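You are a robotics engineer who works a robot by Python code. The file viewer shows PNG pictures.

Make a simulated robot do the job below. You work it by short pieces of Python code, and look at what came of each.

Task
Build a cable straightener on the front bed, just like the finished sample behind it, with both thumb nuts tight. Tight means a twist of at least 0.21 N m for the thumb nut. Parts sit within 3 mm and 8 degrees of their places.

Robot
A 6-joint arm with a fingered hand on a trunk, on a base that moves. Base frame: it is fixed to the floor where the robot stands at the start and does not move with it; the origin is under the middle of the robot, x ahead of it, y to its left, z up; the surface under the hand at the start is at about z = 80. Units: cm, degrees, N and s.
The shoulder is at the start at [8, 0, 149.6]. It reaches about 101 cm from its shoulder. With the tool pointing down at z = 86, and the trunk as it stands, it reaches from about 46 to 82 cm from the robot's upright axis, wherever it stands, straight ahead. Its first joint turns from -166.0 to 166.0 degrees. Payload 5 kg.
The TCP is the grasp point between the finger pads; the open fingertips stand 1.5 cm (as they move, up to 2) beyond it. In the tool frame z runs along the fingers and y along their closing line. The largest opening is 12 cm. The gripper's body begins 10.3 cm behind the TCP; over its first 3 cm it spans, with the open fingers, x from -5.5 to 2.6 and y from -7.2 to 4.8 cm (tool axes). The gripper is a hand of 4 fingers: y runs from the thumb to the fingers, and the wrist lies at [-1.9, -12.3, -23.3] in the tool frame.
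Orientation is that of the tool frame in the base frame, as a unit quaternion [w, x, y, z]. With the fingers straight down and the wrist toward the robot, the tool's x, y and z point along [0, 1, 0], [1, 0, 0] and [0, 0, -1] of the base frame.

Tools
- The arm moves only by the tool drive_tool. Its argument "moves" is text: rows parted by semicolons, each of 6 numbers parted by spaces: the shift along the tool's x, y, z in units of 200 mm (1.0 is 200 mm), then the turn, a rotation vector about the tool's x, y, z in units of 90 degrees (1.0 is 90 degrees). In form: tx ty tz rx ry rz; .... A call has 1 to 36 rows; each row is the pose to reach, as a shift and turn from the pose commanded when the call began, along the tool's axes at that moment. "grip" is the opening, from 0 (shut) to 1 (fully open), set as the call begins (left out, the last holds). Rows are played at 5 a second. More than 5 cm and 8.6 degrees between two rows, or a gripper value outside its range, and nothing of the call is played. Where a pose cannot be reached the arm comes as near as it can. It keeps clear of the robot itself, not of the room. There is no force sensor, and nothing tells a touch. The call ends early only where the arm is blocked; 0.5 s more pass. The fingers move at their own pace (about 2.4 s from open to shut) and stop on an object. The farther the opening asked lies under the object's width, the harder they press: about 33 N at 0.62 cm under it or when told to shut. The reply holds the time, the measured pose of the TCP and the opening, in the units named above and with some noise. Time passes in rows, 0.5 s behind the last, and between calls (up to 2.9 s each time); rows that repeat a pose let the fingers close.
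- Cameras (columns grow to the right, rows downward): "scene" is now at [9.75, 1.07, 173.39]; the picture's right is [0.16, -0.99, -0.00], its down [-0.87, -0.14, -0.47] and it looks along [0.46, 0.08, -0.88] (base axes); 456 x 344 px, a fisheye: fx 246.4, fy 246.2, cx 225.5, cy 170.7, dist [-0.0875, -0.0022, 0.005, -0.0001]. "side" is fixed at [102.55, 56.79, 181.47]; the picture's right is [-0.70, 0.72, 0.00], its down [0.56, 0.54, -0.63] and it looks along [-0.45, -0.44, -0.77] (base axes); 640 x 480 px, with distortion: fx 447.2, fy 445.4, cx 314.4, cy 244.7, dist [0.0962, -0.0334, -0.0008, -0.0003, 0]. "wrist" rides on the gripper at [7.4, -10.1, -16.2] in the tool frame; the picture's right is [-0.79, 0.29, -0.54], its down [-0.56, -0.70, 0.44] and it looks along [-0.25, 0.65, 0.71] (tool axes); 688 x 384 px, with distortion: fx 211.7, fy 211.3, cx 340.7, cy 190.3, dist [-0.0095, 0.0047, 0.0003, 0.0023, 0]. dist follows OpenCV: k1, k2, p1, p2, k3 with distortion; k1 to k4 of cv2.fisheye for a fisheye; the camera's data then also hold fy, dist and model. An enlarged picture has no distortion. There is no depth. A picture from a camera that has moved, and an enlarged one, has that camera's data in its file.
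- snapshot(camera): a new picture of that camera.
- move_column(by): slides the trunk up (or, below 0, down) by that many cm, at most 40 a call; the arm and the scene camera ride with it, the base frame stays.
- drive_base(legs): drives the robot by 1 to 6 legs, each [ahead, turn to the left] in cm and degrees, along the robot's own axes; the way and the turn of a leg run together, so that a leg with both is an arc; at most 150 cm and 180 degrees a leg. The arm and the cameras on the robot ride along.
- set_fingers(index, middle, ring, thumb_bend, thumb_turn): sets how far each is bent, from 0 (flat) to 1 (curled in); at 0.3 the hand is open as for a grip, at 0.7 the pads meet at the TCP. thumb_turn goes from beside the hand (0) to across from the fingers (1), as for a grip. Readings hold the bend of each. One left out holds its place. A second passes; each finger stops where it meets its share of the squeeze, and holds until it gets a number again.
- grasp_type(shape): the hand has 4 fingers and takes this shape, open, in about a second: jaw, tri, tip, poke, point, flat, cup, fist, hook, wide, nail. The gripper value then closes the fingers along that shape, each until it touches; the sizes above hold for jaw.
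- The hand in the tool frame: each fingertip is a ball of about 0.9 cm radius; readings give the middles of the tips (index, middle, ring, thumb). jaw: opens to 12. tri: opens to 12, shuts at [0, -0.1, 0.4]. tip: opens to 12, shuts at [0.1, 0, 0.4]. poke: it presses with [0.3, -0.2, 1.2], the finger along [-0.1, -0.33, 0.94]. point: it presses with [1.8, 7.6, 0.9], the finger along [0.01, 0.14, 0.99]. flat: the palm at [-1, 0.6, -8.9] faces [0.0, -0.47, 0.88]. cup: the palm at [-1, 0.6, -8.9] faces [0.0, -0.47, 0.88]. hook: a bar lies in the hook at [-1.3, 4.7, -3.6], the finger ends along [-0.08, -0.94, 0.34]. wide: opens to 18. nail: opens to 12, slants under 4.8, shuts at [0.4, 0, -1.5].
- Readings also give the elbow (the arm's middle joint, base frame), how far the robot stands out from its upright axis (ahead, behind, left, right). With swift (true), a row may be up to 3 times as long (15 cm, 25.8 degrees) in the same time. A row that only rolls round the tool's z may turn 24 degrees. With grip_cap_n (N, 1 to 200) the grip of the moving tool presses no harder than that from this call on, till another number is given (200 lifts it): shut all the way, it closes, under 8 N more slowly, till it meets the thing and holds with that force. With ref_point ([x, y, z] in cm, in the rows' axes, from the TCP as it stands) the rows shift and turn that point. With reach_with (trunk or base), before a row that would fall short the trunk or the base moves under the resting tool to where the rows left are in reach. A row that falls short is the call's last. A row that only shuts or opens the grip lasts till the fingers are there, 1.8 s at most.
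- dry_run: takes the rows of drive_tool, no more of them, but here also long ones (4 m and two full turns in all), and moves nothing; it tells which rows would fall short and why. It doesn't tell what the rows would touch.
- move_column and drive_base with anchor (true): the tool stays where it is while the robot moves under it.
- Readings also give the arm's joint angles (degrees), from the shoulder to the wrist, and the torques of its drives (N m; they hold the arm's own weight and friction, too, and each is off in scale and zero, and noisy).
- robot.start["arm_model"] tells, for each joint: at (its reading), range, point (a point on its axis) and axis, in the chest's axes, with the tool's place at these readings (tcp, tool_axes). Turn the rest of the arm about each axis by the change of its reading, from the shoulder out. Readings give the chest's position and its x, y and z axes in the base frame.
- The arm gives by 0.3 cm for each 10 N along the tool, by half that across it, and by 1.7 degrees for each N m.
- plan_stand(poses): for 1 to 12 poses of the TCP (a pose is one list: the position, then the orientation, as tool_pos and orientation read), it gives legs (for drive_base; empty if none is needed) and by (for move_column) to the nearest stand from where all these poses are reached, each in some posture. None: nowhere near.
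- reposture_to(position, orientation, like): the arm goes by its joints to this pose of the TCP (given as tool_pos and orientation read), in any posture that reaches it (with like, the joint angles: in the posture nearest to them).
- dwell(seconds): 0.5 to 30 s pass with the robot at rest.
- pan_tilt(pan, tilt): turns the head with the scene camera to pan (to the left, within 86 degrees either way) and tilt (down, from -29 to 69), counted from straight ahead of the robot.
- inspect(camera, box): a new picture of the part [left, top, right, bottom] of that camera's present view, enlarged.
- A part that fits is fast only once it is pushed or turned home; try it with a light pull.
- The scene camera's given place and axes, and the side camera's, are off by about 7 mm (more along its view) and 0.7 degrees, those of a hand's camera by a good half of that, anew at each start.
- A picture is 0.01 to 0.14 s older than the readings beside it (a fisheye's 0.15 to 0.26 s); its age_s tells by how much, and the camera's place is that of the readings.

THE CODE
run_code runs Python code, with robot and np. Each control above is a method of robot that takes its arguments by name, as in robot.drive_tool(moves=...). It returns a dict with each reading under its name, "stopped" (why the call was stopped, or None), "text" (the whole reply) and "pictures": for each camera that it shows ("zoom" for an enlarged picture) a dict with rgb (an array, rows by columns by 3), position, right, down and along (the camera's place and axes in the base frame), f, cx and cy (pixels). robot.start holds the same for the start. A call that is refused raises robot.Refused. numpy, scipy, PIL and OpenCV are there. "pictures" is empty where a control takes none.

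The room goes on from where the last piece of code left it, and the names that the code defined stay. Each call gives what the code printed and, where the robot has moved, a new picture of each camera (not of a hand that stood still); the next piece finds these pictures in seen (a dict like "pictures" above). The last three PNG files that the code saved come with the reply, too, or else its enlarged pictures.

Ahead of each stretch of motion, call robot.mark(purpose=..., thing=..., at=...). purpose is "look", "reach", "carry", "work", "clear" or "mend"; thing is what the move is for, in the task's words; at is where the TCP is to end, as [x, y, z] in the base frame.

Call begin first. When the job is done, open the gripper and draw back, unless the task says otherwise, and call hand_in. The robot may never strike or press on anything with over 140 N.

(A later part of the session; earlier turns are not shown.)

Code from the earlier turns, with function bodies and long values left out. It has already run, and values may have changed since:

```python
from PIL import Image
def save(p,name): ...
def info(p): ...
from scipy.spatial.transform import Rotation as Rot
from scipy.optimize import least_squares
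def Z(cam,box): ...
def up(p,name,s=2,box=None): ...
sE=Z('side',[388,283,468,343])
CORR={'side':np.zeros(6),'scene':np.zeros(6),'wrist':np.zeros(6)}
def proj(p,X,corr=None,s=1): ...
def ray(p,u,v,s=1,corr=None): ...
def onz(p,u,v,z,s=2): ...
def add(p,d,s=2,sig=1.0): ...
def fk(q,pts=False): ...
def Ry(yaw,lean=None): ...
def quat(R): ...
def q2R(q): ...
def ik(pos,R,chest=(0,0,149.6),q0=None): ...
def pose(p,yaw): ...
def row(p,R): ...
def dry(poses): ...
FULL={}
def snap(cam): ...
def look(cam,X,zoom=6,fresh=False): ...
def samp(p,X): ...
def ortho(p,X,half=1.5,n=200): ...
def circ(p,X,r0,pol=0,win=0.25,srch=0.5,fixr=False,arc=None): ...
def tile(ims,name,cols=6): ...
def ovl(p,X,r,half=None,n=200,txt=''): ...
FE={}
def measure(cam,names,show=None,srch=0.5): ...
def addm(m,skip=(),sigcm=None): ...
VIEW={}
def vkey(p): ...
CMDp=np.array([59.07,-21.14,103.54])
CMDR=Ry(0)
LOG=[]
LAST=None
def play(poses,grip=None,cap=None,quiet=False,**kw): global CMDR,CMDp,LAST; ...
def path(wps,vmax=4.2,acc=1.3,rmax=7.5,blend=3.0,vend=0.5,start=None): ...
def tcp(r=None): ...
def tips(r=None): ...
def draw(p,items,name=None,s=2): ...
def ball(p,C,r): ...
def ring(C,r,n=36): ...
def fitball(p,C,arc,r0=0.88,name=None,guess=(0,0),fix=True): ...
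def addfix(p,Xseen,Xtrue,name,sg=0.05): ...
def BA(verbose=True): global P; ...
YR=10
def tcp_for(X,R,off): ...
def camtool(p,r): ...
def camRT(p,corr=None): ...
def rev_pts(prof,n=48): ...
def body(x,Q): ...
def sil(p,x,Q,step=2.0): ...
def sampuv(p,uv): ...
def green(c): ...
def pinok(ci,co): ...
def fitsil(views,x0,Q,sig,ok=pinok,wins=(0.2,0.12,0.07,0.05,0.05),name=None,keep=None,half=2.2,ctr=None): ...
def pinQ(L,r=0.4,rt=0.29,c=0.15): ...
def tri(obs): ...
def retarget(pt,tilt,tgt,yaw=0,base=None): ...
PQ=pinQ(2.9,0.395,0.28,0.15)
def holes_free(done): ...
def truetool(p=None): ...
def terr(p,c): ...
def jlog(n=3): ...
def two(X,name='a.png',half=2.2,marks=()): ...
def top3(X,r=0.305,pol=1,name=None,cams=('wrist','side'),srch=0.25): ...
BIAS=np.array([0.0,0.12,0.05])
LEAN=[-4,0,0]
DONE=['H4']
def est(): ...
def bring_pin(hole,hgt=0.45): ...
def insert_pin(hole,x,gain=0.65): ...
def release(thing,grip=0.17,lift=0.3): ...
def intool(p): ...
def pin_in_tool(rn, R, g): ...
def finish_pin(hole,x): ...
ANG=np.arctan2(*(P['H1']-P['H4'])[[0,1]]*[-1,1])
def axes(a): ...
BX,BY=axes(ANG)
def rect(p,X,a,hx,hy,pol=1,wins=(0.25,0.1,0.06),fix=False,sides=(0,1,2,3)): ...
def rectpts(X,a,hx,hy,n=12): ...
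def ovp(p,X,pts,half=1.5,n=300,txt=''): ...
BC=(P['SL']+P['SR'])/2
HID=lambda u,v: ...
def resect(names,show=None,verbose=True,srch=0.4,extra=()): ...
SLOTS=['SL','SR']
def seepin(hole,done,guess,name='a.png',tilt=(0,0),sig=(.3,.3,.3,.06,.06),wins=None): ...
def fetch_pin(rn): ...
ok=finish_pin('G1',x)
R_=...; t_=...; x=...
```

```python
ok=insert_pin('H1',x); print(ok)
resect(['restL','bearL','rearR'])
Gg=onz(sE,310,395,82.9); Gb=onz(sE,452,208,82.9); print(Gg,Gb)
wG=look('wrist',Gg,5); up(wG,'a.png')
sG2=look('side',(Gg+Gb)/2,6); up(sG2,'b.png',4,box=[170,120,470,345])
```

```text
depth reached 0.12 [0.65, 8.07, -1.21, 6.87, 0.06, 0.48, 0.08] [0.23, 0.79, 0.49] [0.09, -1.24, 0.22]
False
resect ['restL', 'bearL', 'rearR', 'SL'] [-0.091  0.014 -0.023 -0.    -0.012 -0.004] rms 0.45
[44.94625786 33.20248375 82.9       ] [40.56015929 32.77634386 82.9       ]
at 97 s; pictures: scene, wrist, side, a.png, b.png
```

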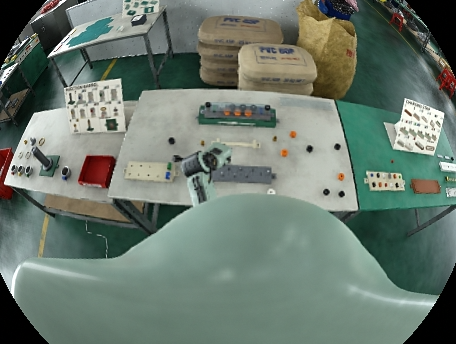

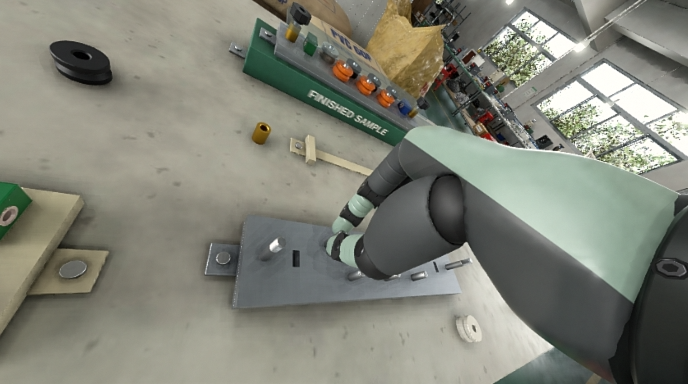

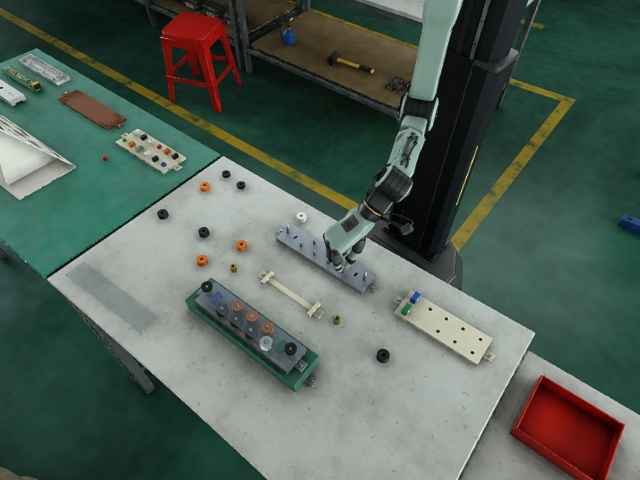

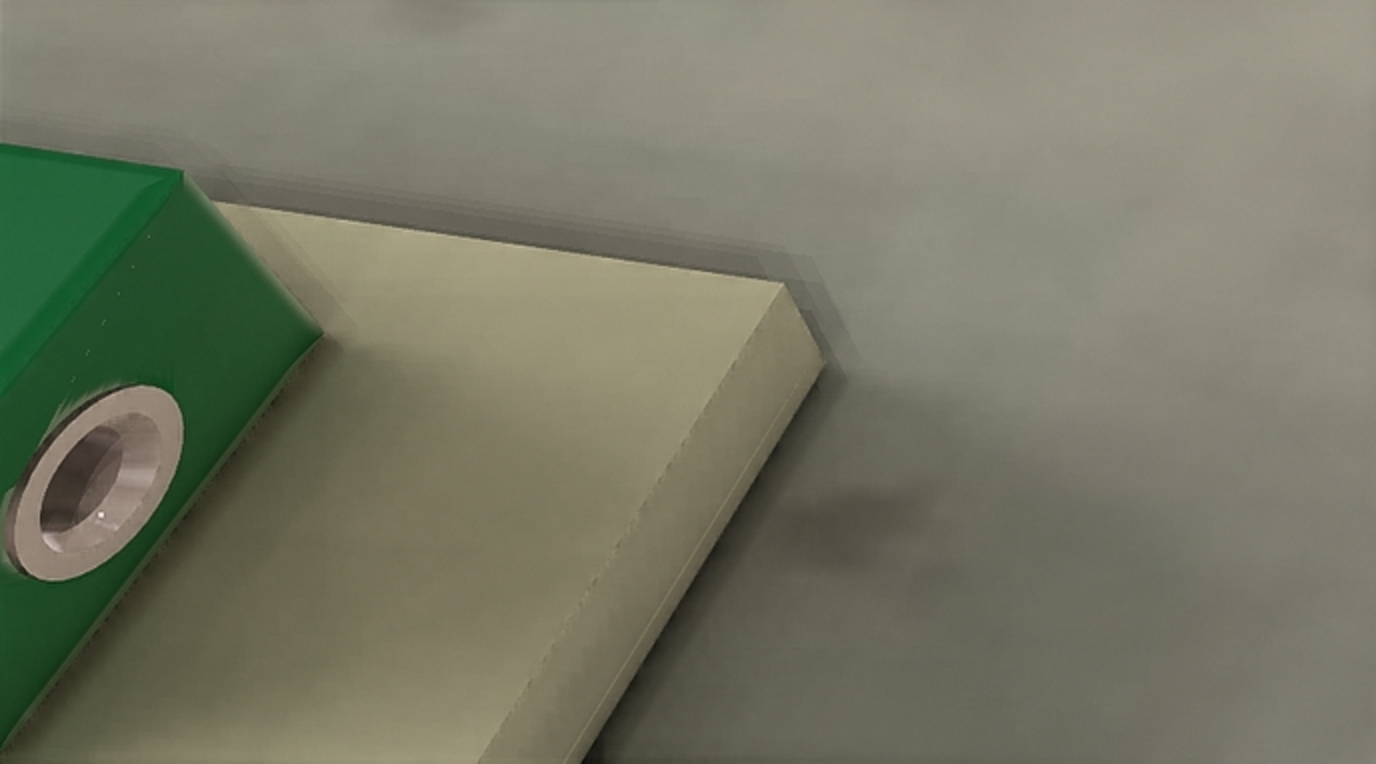

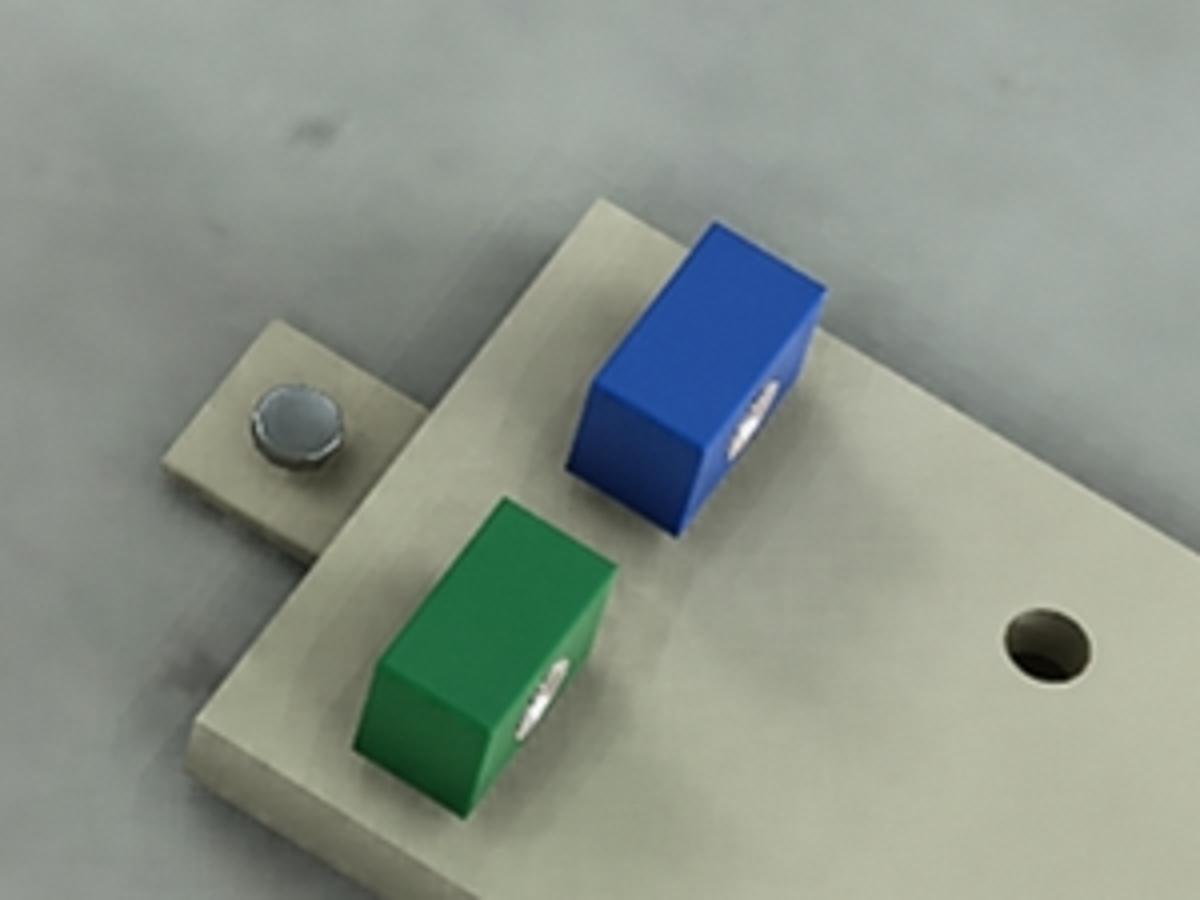

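```python
x=seepin('H1',DONE,np.array([0,0,-0.1]),tilt=x[3:]); print(terr(FULL['wrist'],LOG[-1]))
two(P['H1']+[0,0,1.0],name='b.png',half=1.6,marks=[ring(P['H1'],.415)])
```

```text
resect ['restL', 'bearL'] [-0.077  0.026 -0.065 -0.002 -0.014 -0.   ] rms 0.19
H1 tip [ 0.008  0.136 -0.057] tilt [ 4.  -3.4] [52, 64] 0.0121
(array([0.093, 0.099, 0.608]), array([ 0.04, -0.22, -0.1 ]))
at 97 s; pictures: a.png, b.png
```

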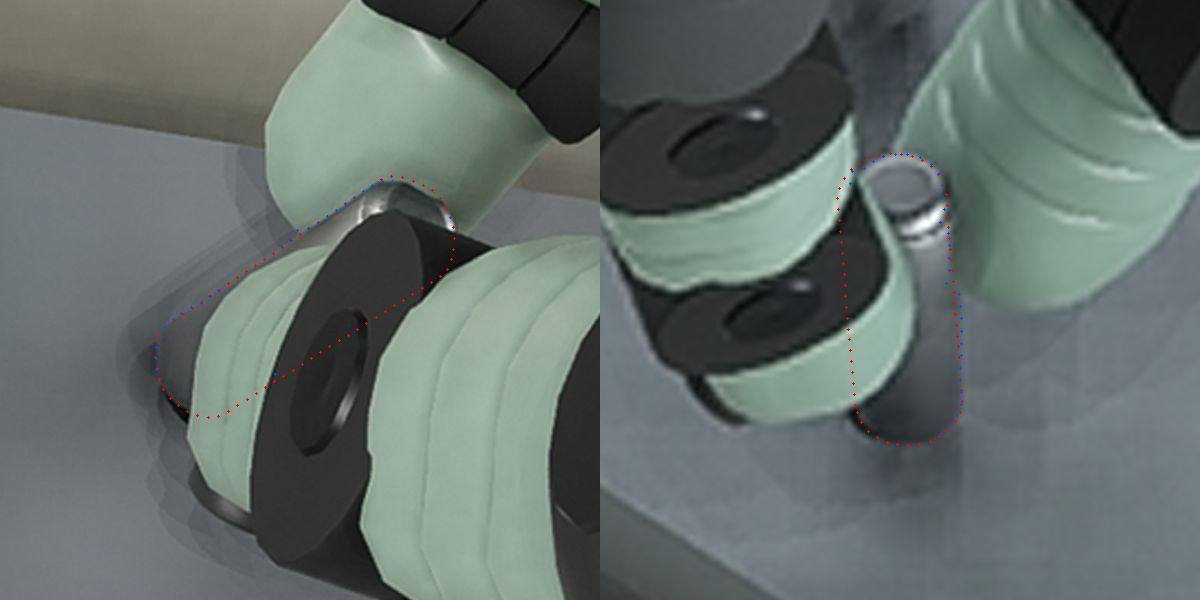

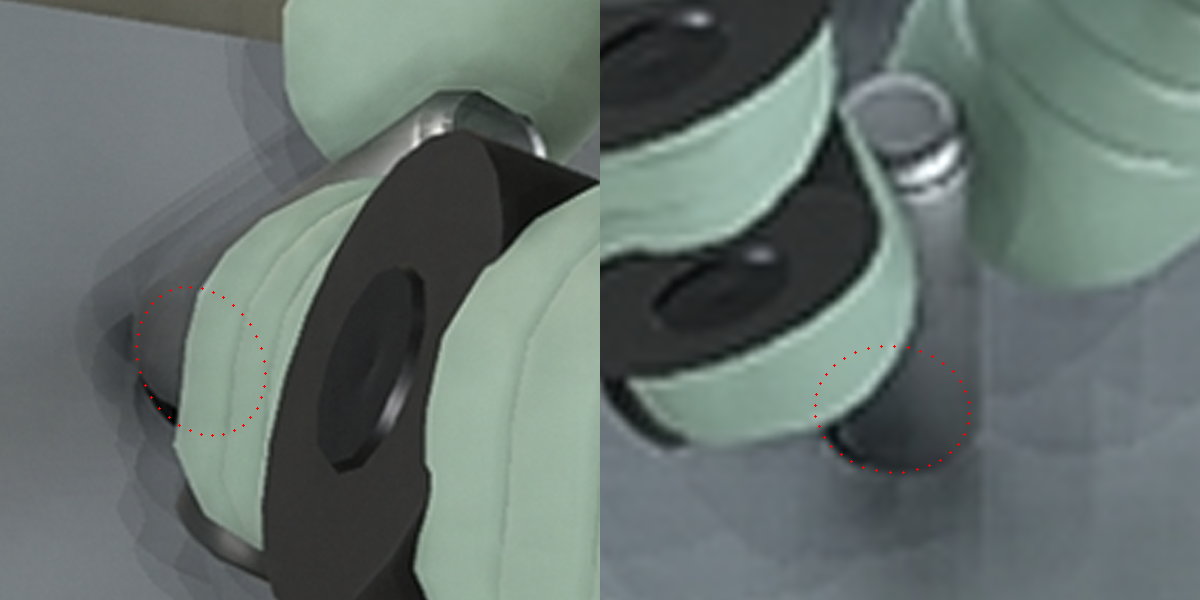

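```python
robot.mark(purpose='mend',thing='last pin, caught on the rim of its hole',at=(CMDp+[-0.15,0,0.55]).round(2).tolist())
base=(CMDp+[0,0,0.53],CMDR)
p1,R1=retarget(x[:3],np.radians([3.0,-2.4]),P['H1']+[0.0,0.03,0.02],base=base)
Rh=Rot.from_rotvec(Rot.from_matrix(R1@CMDR.T).as_rotvec()/2).as_matrix()@CMDR
play([((base[0]+p1)/2,Rh),(p1,R1),(p1,R1)])
x=seepin('H1',DONE,np.array([0,0,0.05]),tilt=x[3:]-np.radians([3.0,-2.4])); print(terr(FULL['wrist'],LOG[-1]))
```

```text
t 98.2 pos [47.03, 13.31, 84.44] err [ 0.   -0.06  0.16] rot [ 0.17 -0.1   0.06] open 0.16 tips [0.23, 0.79, 0.49] [0.09, -1.24, 0.22] tq [0.86, 11.11, -0.94, 9.98, -0.96, 1.31, 0.18]
resect ['H1', 'restL', 'bearL', 'SL'] [ 0.032  0.035  0.086 -0.017  0.002 -0.028] rms 0.51
H1 tip [-0.089 -0.065  0.046] tilt [ 0.2 -0.4] [56, 63] 0.0061
(array([-0.002, -0.016,  0.149]), array([ 0.11, -0.02,  0.02]))
at 98 s; pictures: scene, wrist, side, a.png
```

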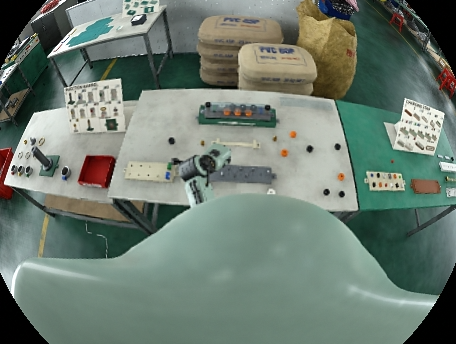

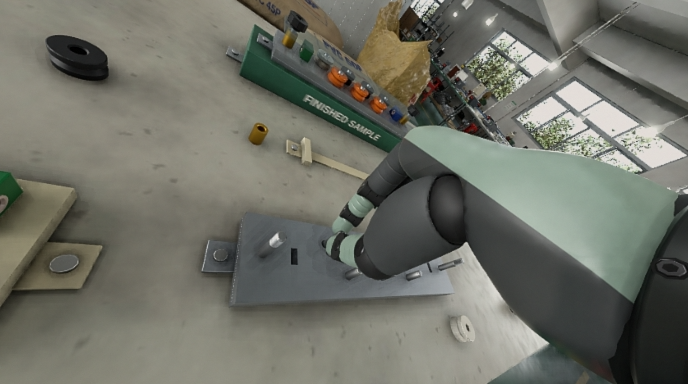

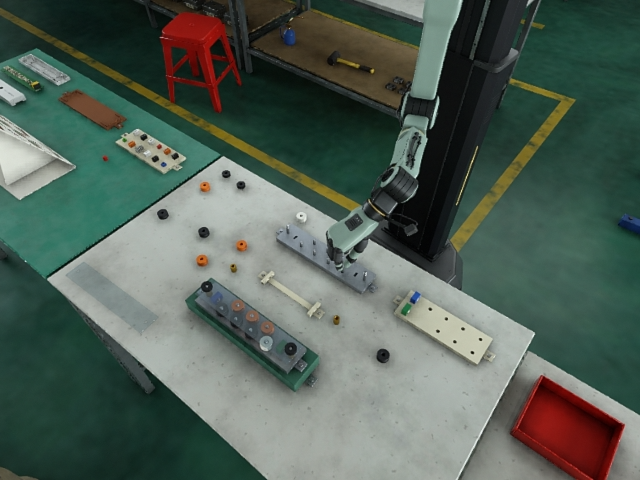

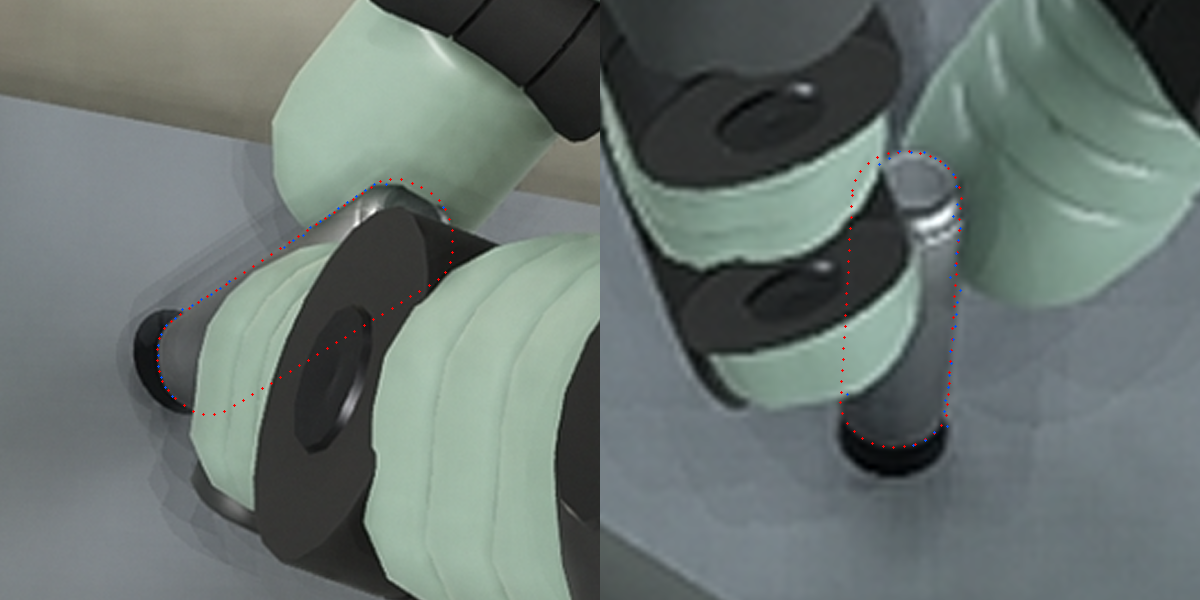

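```python
ok=insert_pin('H1',x,gain=0.5); print(ok)
```

```text
depth reached 0.55 [1.06, 10.82, -1.56, 10.26, -0.88, 1.02, 0.08] [0.27, 0.73, 0.5] [0.09, -1.24, 0.22]
depth reached 1.04 [1.03, 8.73, -1.24, 6.93, -0.23, 0.73, 0.12] [0.22, 0.92, 0.49] [0.05, -1.2, 0.36]
True
at 100 s; pictures: scene, wrist, side, b.png, c.png
```

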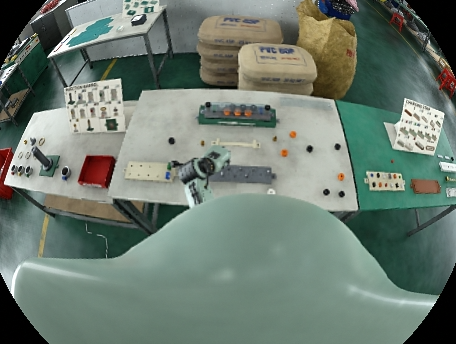

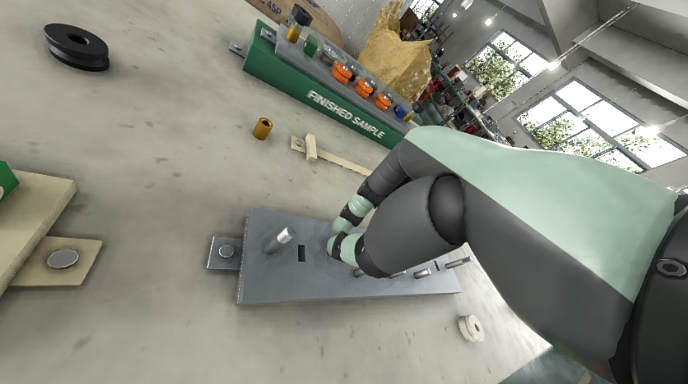

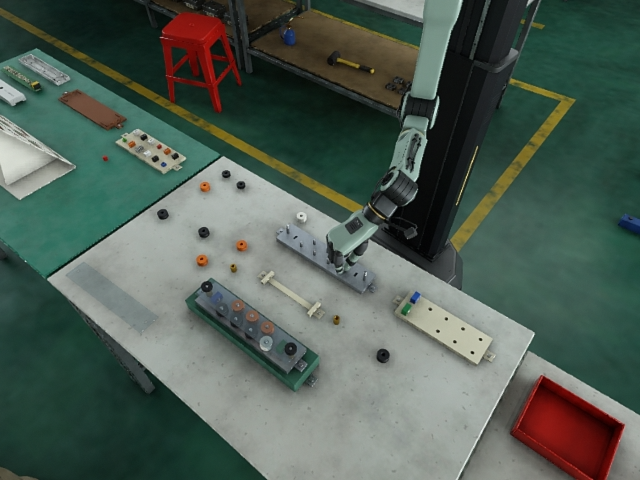

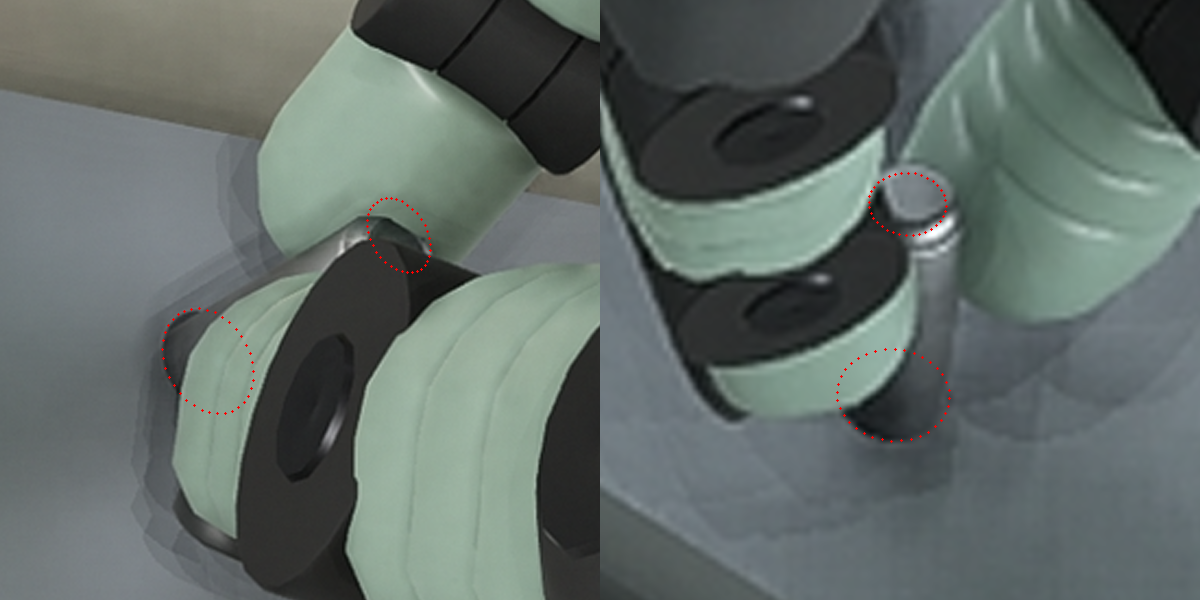

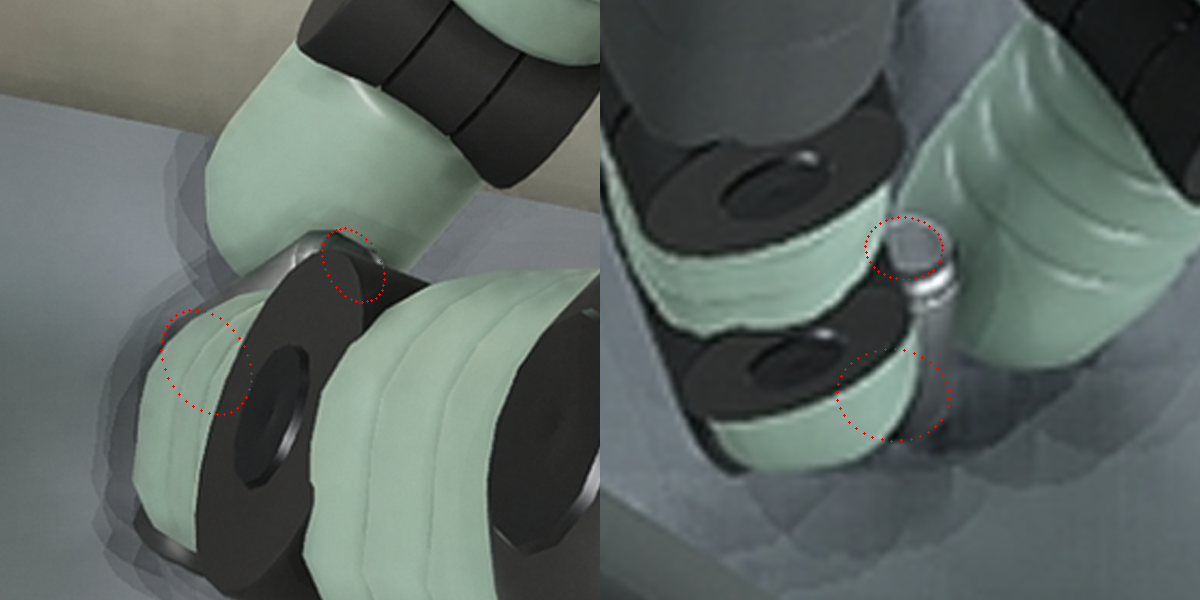

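```python
def boxQ(hx,hy,z0,z1,n=2): return np.array([[sx*hx,sy*hy,z] for sx in(-1,1) for sy in(-1,1) for z in(z0,z1)])
def S4(u,v): return (170*4+u,120*4+v)
cB2=look('scene',(Gg+Gb)/2,6,fresh=True); up(cB2,'a.png',2)
# rack top height from the empty holes (side and hand cameras)
for n in ['R1']:
    E0=np.array([*P[n][:2],81.25]); p=look('side',E0); print(circ(p,E0,0.5,1,srch=.2))
obs=[(sG2,4,[('b',-1,-1,1,S4(716,221)),('b',-1,1,1,S4(828,290)),('b',1,1,1,S4(703,447)),('b',1,-1,1,S4(594,378)),('b',1,-1,0,S4(566,467)),('b',1,1,0,S4(678,538)),
   ('g',-1,-1,1,S4(506,496)),('g',-1,1,1,S4(618,566)),('g',1,1,1,S4(489,730)),('g',1,-1,1,S4(378,661)),('g',1,-1,0,S4(353,747)),('g',1,1,0,S4(466,820))]),
   (wG,2,[('g',1,-1,1,(183,169)),('g',1,-1,0,(323,335))])]
def res(z):
    r=[]
    for p,s,L in obs:
        for k,sx,sy,t,uv in L:
            c=z[:3] if k=='b' else z[3:6]; ex,ey=axes(c[2]); X=np.array([c[0],c[1],z[8]+t*z[9]])+sx*z[6]*ex+sy*z[7]*ey
            r+=list((proj(p,X,s=s)-uv)/s*(1 if p is sG2 else .3))
    return np.array(r)
s=least_squares(res,[40.5,32.8,ANG,44.9,33.2,ANG,1.3,.7,81.25,1.6]); z=s.x; print(np.round(z,3),np.degrees(z[[2,5]]),np.abs(s.fun).max())
GD=z.copy()
```

```text
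(array([40.237937  , 37.28563108, 81.25      ]), np.float64(0.4497879613656628), np.float64(0.004430318870917193))
[40.614 32.813  0.084 44.983 33.233  0.088  1.274  0.69  81.159  1.816] [4.82001273 5.04501596] 0.4874967909722727
at 100 s; pictures: a.png
```

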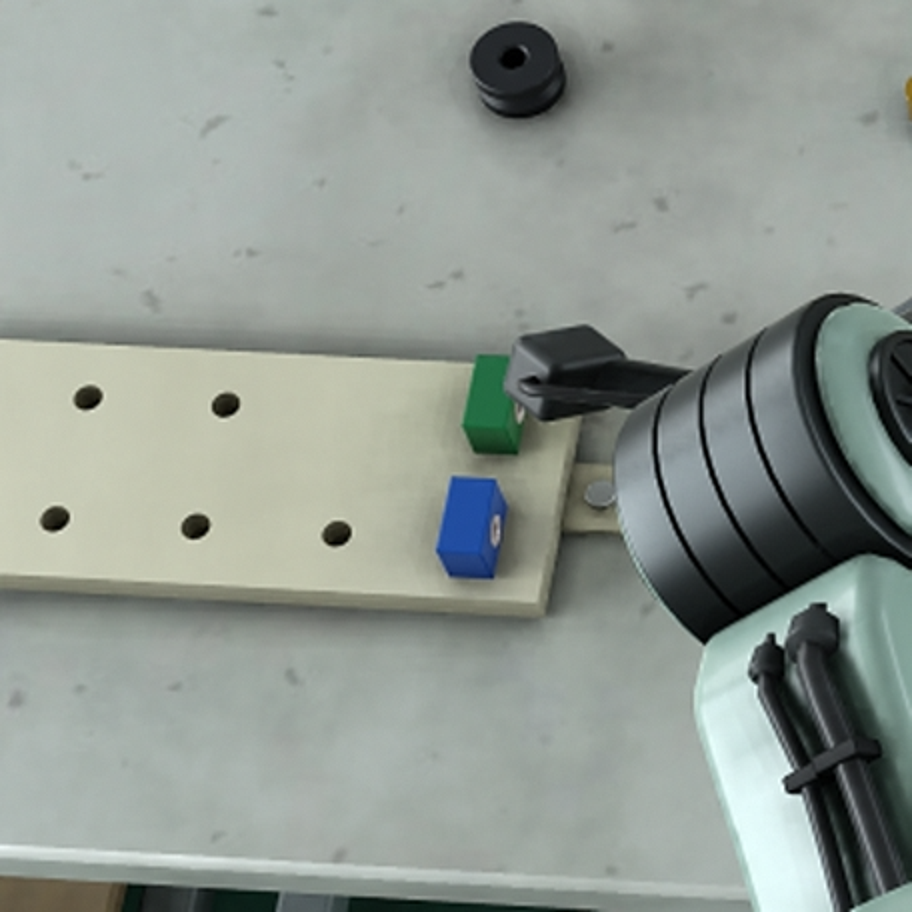

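```python
for i in range(1,8):
    E0=np.array([*P['R%d'%i][:2],81.23]); p=look('side',E0); X,r,e=circ(p,E0,0.45,1,srch=.2); P['E%d'%i]=X; FE['E%d'%i]=(0.45,1); print(i,np.round(X,3),round(r,3),round(e,3))
release('last pin',grip=0.22); DONE.append('H1')
GB=np.array([GD[0],GD[1],83.0]); GG=np.array([GD[3],GD[4],83.0])
R=Ry(5.0,LEAN); GOFF=np.array([0.07,0.05,0.42])
g=tcp_for(GB+[0,0,-0.3],R,GOFF); c=g-BIAS
robot.mark(purpose='reach',thing='blue guide in the rack',at=g.round(2).tolist())
rows=path([(np.array([CMDp[0],CMDp[1],86.5]),CMDR),(np.array([CMDp[0]-1,CMDp[1]+4,89.0]),CMDR),(np.array([c[0]+0.5,c[1]-3,88]),R),(c+[0,0,3],R),(c+[0,0,1.3],R)],blend=3,vend=0.2,acc=0.9)
play(rows+[rows[-1]])
RACK=['E%d'%i for i in range(1,8)]+['rearL']
ob=resect(RACK,show='b.png'); print(terr(FULL['wrist'],LOG[-1]))
t_,R_=truetool(); T=t_+np.array(LAST['fingertips'])@R_.T; ex,ey=axes(np.radians(5.0))
print('index,thumb rel. blue top',[(np.round([(t-GB)@ex,(t-GB)@ey,(t-GB)[2]],2)) for t in T[[0,3]]])
two(GB+[1,0,0],half=3.5,marks=[rectpts(GB,GD[2],1.3,.7),rectpts(GG,GD[5],1.3,.7)])
```

```text
1 [40.226 37.281 81.23 ] 0.45 0.004
2 [39.813 41.745 81.23 ] 0.449 0.005
3 [39.373 46.208 81.23 ] 0.45 0.005
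4 [38.944 50.686 81.23 ] 0.449 0.005
5 [44.165 42.166 81.23 ] 0.451 0.005
6 [43.734 46.639 81.23 ] 0.449 0.005
7 [43.306 51.111 81.23 ] 0.45 0.005
t 103.7 pos [40.61, 32.56, 84.59] err [ 0.07 -0.06  0.22] rot [-0.08 -0.3   0.02] open 2.54 tips [0.02, 2.31, 0.53] [0.01, -2.42, 0.44] tq [0.61, 13.35, -0.7, 11.33, -0.81, 1.22, 0.18]
resect ['E1', 'E2', 'E3', 'E4', 'E5', 'E6', 'E7', 'rearL'] [ 0.083 -0.043 -0.022  0.019  0.012 -0.032] rms 0.94
(array([ 0.149, -0.008,  0.164]), array([-0.08, -0.12, -0.02]))
index,thumb rel. blue top [array([ 2.4 , -0.19,  1.17]), array([-2.32, -0.2 ,  0.92])]
at 104 s; pictures: scene, wrist, side, b.png, a.png
```

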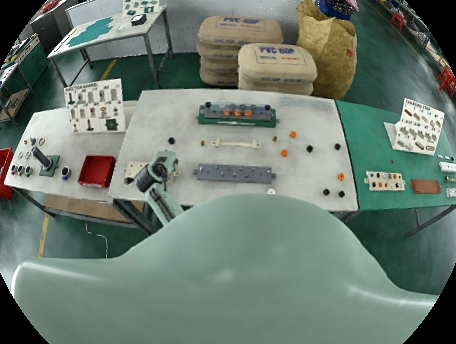

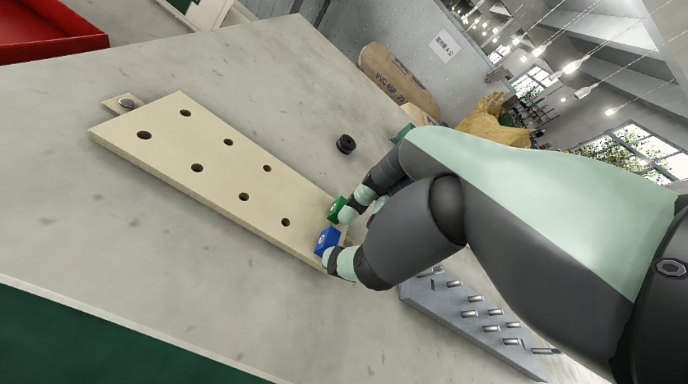

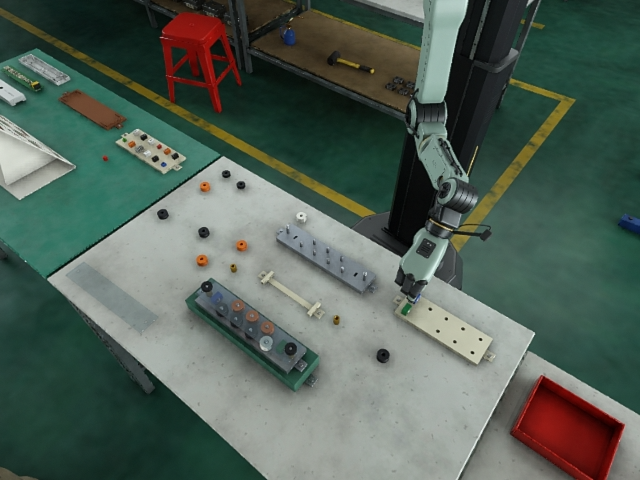

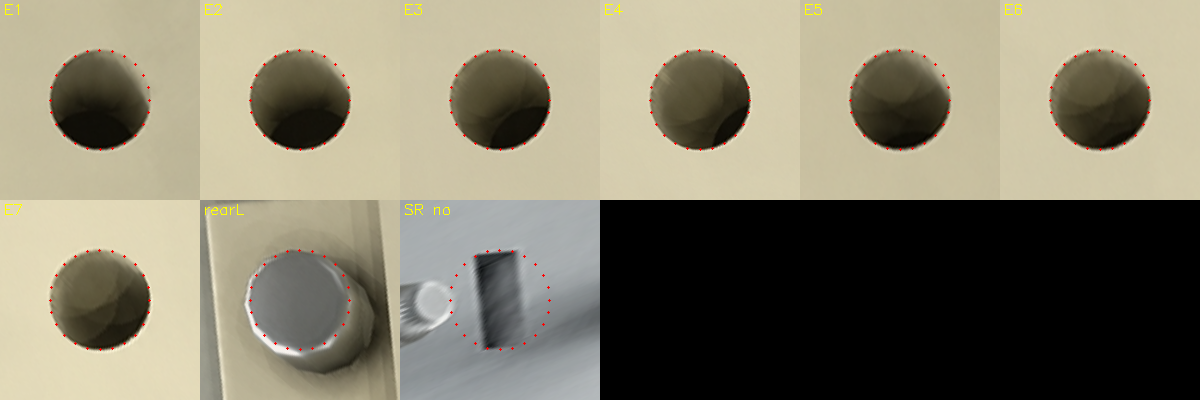

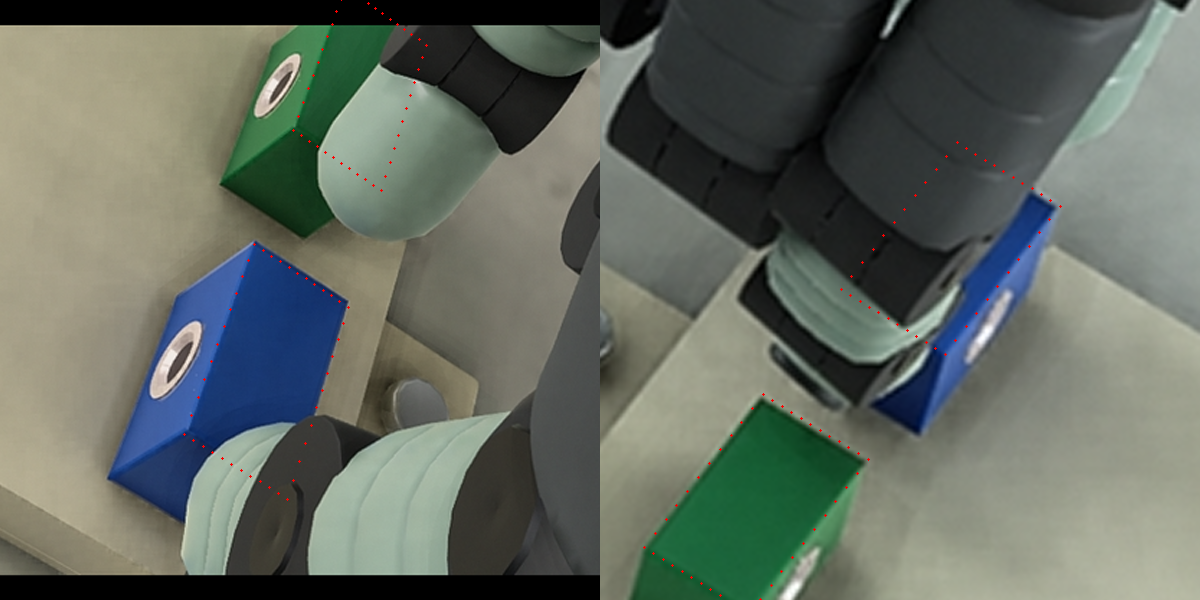

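```python
p1=CMDp+(-0.2*ex+0.14*ey); 
play([(p1+[0,0,-0.25],CMDR),(p1+[0,0,-0.6],CMDR),(p1+[0,0,-1.0],CMDR),(p1+[0,0,-1.32],CMDR),(p1+[0,0,-1.32],CMDR)])
ob=resect(RACK); print(terr(FULL['wrist'],LOG[-1]))
def reltips(C,a):
    ex,ey=axes(a); t_,R_=truetool(); T=t_+np.array(LAST['fingertips'])@R_.T
    return [np.round([(t-C)@ex,(t-C)@ey,(t-C)[2]],2) for t in T[[0,3]]]
print(reltips(GB,GD[2]))
two(GB+[1,0,0],half=3.5,marks=[rectpts(GB,GD[2],1.3,.7),rectpts(GG,GD[5],1.3,.7)])
```

```text
t 104.8 pos [40.26, 32.79, 83.25] err [-0.07  0.05  0.2 ] rot [-0.08 -0.3   0.02] open 2.54 tips [0.02, 2.31, 0.53] [0.01, -2.42, 0.44] tq [0.73, 12.78, -0.71, 10.5, -0.68, 1.3, 0.14]
resect ['E1', 'E2', 'E3', 'E4', 'E5', 'E6', 'E7', 'rearL'] [ 0.025 -0.02  -0.002  0.008  0.008 -0.018] rms 0.64
(array([0.046, 0.042, 0.252]), array([-0.08, -0.2 ,  0.01]))
[array([ 2.1 ,  0.02, -0.06]), array([-2.62, -0.01, -0.32])]
at 105 s; pictures: scene, wrist, side, a.png
```

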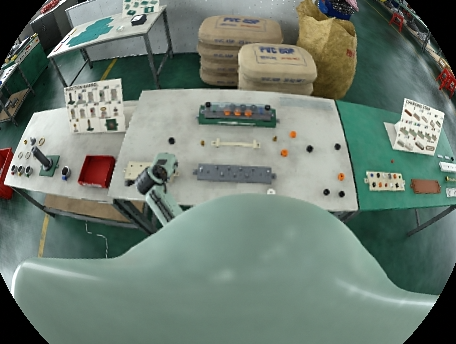

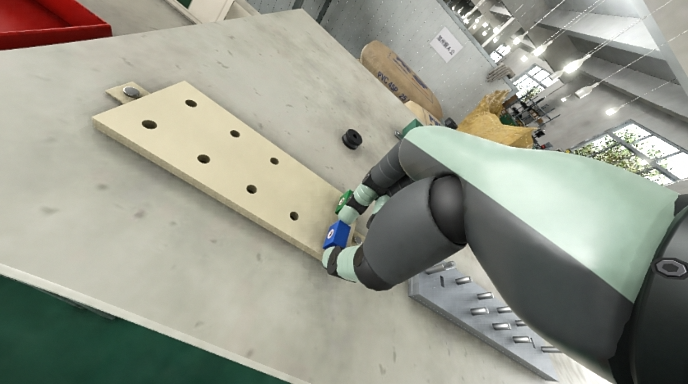

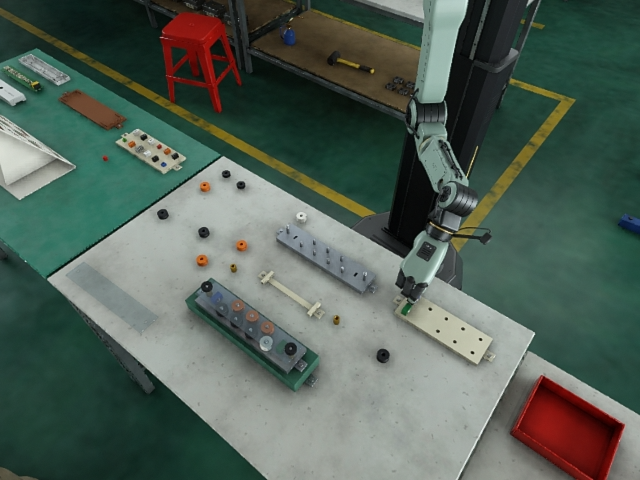

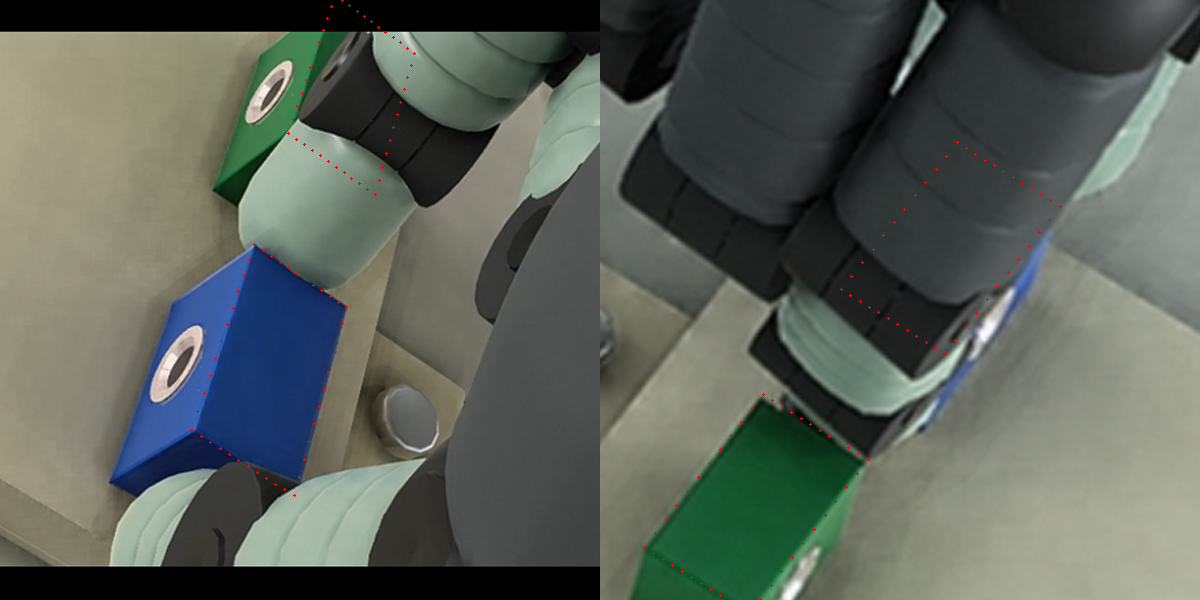

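```python
p1=CMDp+0.08*ex+[0,0,-0.25]
play([((CMDp+p1)/2,CMDR),(p1,CMDR),(p1,CMDR),(p1,CMDR)],grip=0,cap=18)
ob=resect(RACK); print(terr(FULL['wrist'],LOG[-1])); print(reltips(GB,GD[2]))
two(GB+[1,0,0],half=3.5,marks=[rectpts(GB,GD[2],1.3,.7),rectpts(GG,GD[5],1.3,.7)])
```

```text
t 106.2 pos [40.37, 32.73, 83.01] err [-0.04 -0.02  0.21] rot [-0.08 -0.3   0.02] open 1.86 tips [0.23, 1.87, 0.46] [-0.01, -1.95, 0.25] tq [0.3, 12.01, -0.66, 9.51, -0.48, 0.67, -0.03]
resect ['E1', 'E2', 'E3', 'E4', 'E5', 'E6', 'E7'] [ 0.005 -0.098 -0.055  0.016 -0.007  0.017] rms 0.2
(array([ 0.112, -0.065,  0.264]), array([-0.07, -0.2 , -0.07]))
[array([ 1.79,  0.11, -0.26]), array([-2.03, -0.14, -0.33])]
at 106 s; pictures: scene, wrist, side, a.png
```

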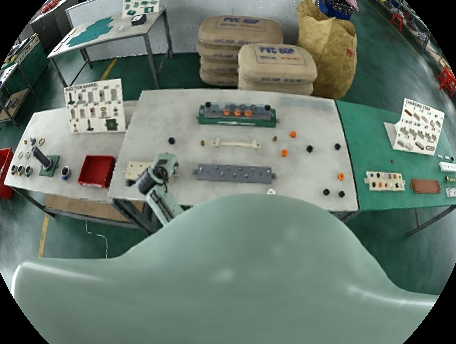

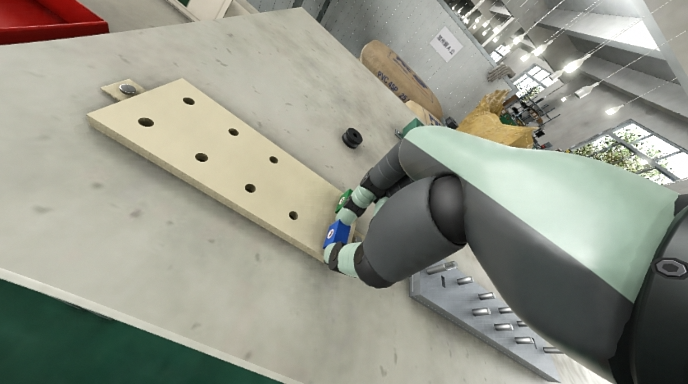

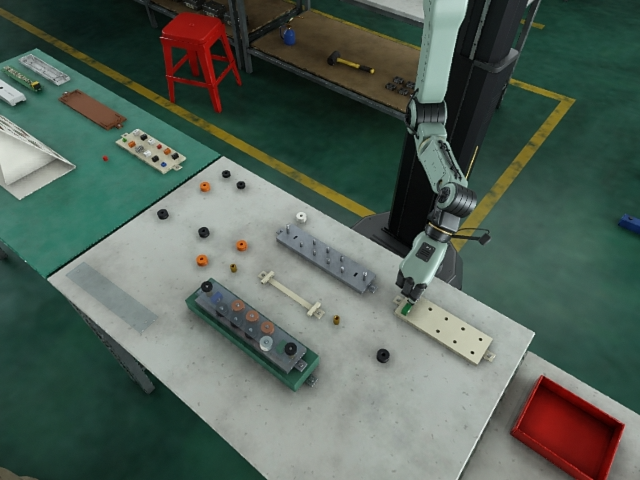

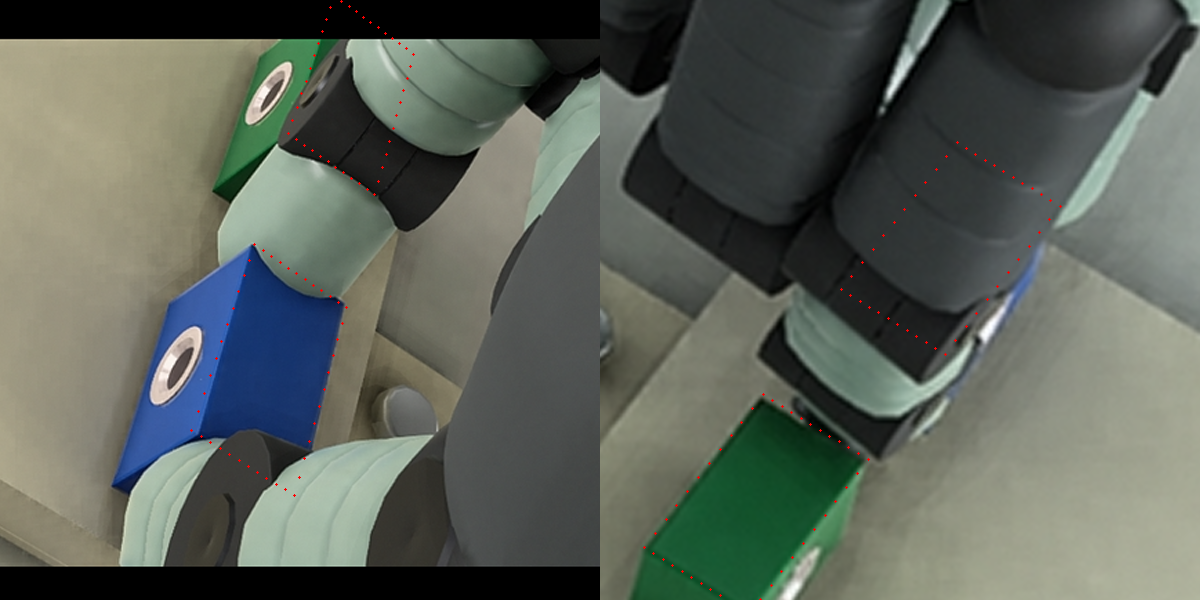

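```python
GQ=boxQ(1.29,0.69,0,1.8)
isblue=lambda c:(c[...,2]-c[...,0]>30)&(c[...,2]-c[...,1]>18)
isgrn=lambda c:(c[...,1]>1.45*c[...,0]+4)&(c[...,1]-c[...,2]>10)
okb=lambda ci,co:isblue(ci)&~isblue(co)
okg=lambda ci,co:isgrn(ci)&~isgrn(co)
pw=look('wrist',GB-[0,0,.9],6)
xg,sd,n,e=fitsil([pw],[GB[0],GB[1],81.2,0,0,GD[2]+.04],GQ,[.2,.2,.05,.04,.04,.1],ok=okb,name='b.png',wins=(0.15,0.1,0.06,0.05)); print(np.round(xg[:3],3),np.degrees(xg[3:]),n,e)
def bodyR(x): return Rot.from_rotvec([-x[4],x[3],x[5] if len(x)>5 else 0]).as_matrix()
def inhand(x):
    t_,R_=truetool(); return R_.T@(x[:3]-t_),R_.T@bodyR(x)
def hand_for(ih,X,yaw):
    Rb=Rot.from_rotvec([0,0,yaw]).as_matrix(); R=Rb@ih[1].T; return np.array(X)-R@ih[0],R
def predict(ih):
    t_,R_=truetool(); rv=Rot.from_matrix(R_@ih[1]).as_rotvec(); return np.array([*(t_+R_@ih[0]),rv[1],-rv[0],rv[2]])
IH=inhand(xg)
h,R=hand_for(IH,P['SR']+[0,0,1.6],ANG); h=h-[0,0.06,0.1]
robot.mark(purpose='carry',thing='blue guide to the right slot',at=(h-[0,0,1.6]).round(2).tolist())
c=CMDp.copy()
rows=path([(c+[-0.05,0,3.6],CMDR),(np.array([c[0]+0.5,c[1]-4,90.3]),CMDR),(np.array([h[0],h[1]+2.5,90.3]),R),(h+[0,0,2.5],R),(h,R)],blend=3,vend=0.22,acc=0.9)
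play(rows+[rows[-1]])
for n in ['H1','H2','H3','H4','G1','G2','G3']: P['T'+n]=P[n]+[0,0,1.85]; FE['T'+n]=(0.29,1)
TOPS=['T'+n for n in ['H1','H2','H3','H4','G1','G2','G3']]
ob=resect(['restL','restR','bearL']+TOPS,show='c.png',extra=['SR']); print(terr(FULL['wrist'],LOG[-1]))
two(P['SR']+[0,0,1.6],half=3,marks=[rectpts(P['SR'],ANG,.72,.32)])
```

```text
[40.647 32.796 81.199] [-0.70179858 -0.39887651  7.93305003] [145] 0.0025325629034372165
t 109.8 pos [47.33, -4.45, 84.92] err [ 0.04 -0.01 -0.09] rot [ 0.07 -0.07  0.16] open 1.79 tips [0.23, 1.87, 0.46] [0.27, -2.02, 0.44] tq [0.45, 10.69, -1.01, 11.45, 0.43, 1.66, 0.16]
resect ['restL', 'restR', 'TH1', 'TH2', 'TH3', 'TH4', 'TG1', 'TG2', 'TG3', 'SL'] [ 0.01   0.054 -0.011  0.018  0.052 -0.006] rms 0.68
(array([0.096, 0.077, 0.132]), array([0.02, 0.03, 0.09]))
at 110 s; pictures: scene, wrist, side, b.png, c.png, a.png
```

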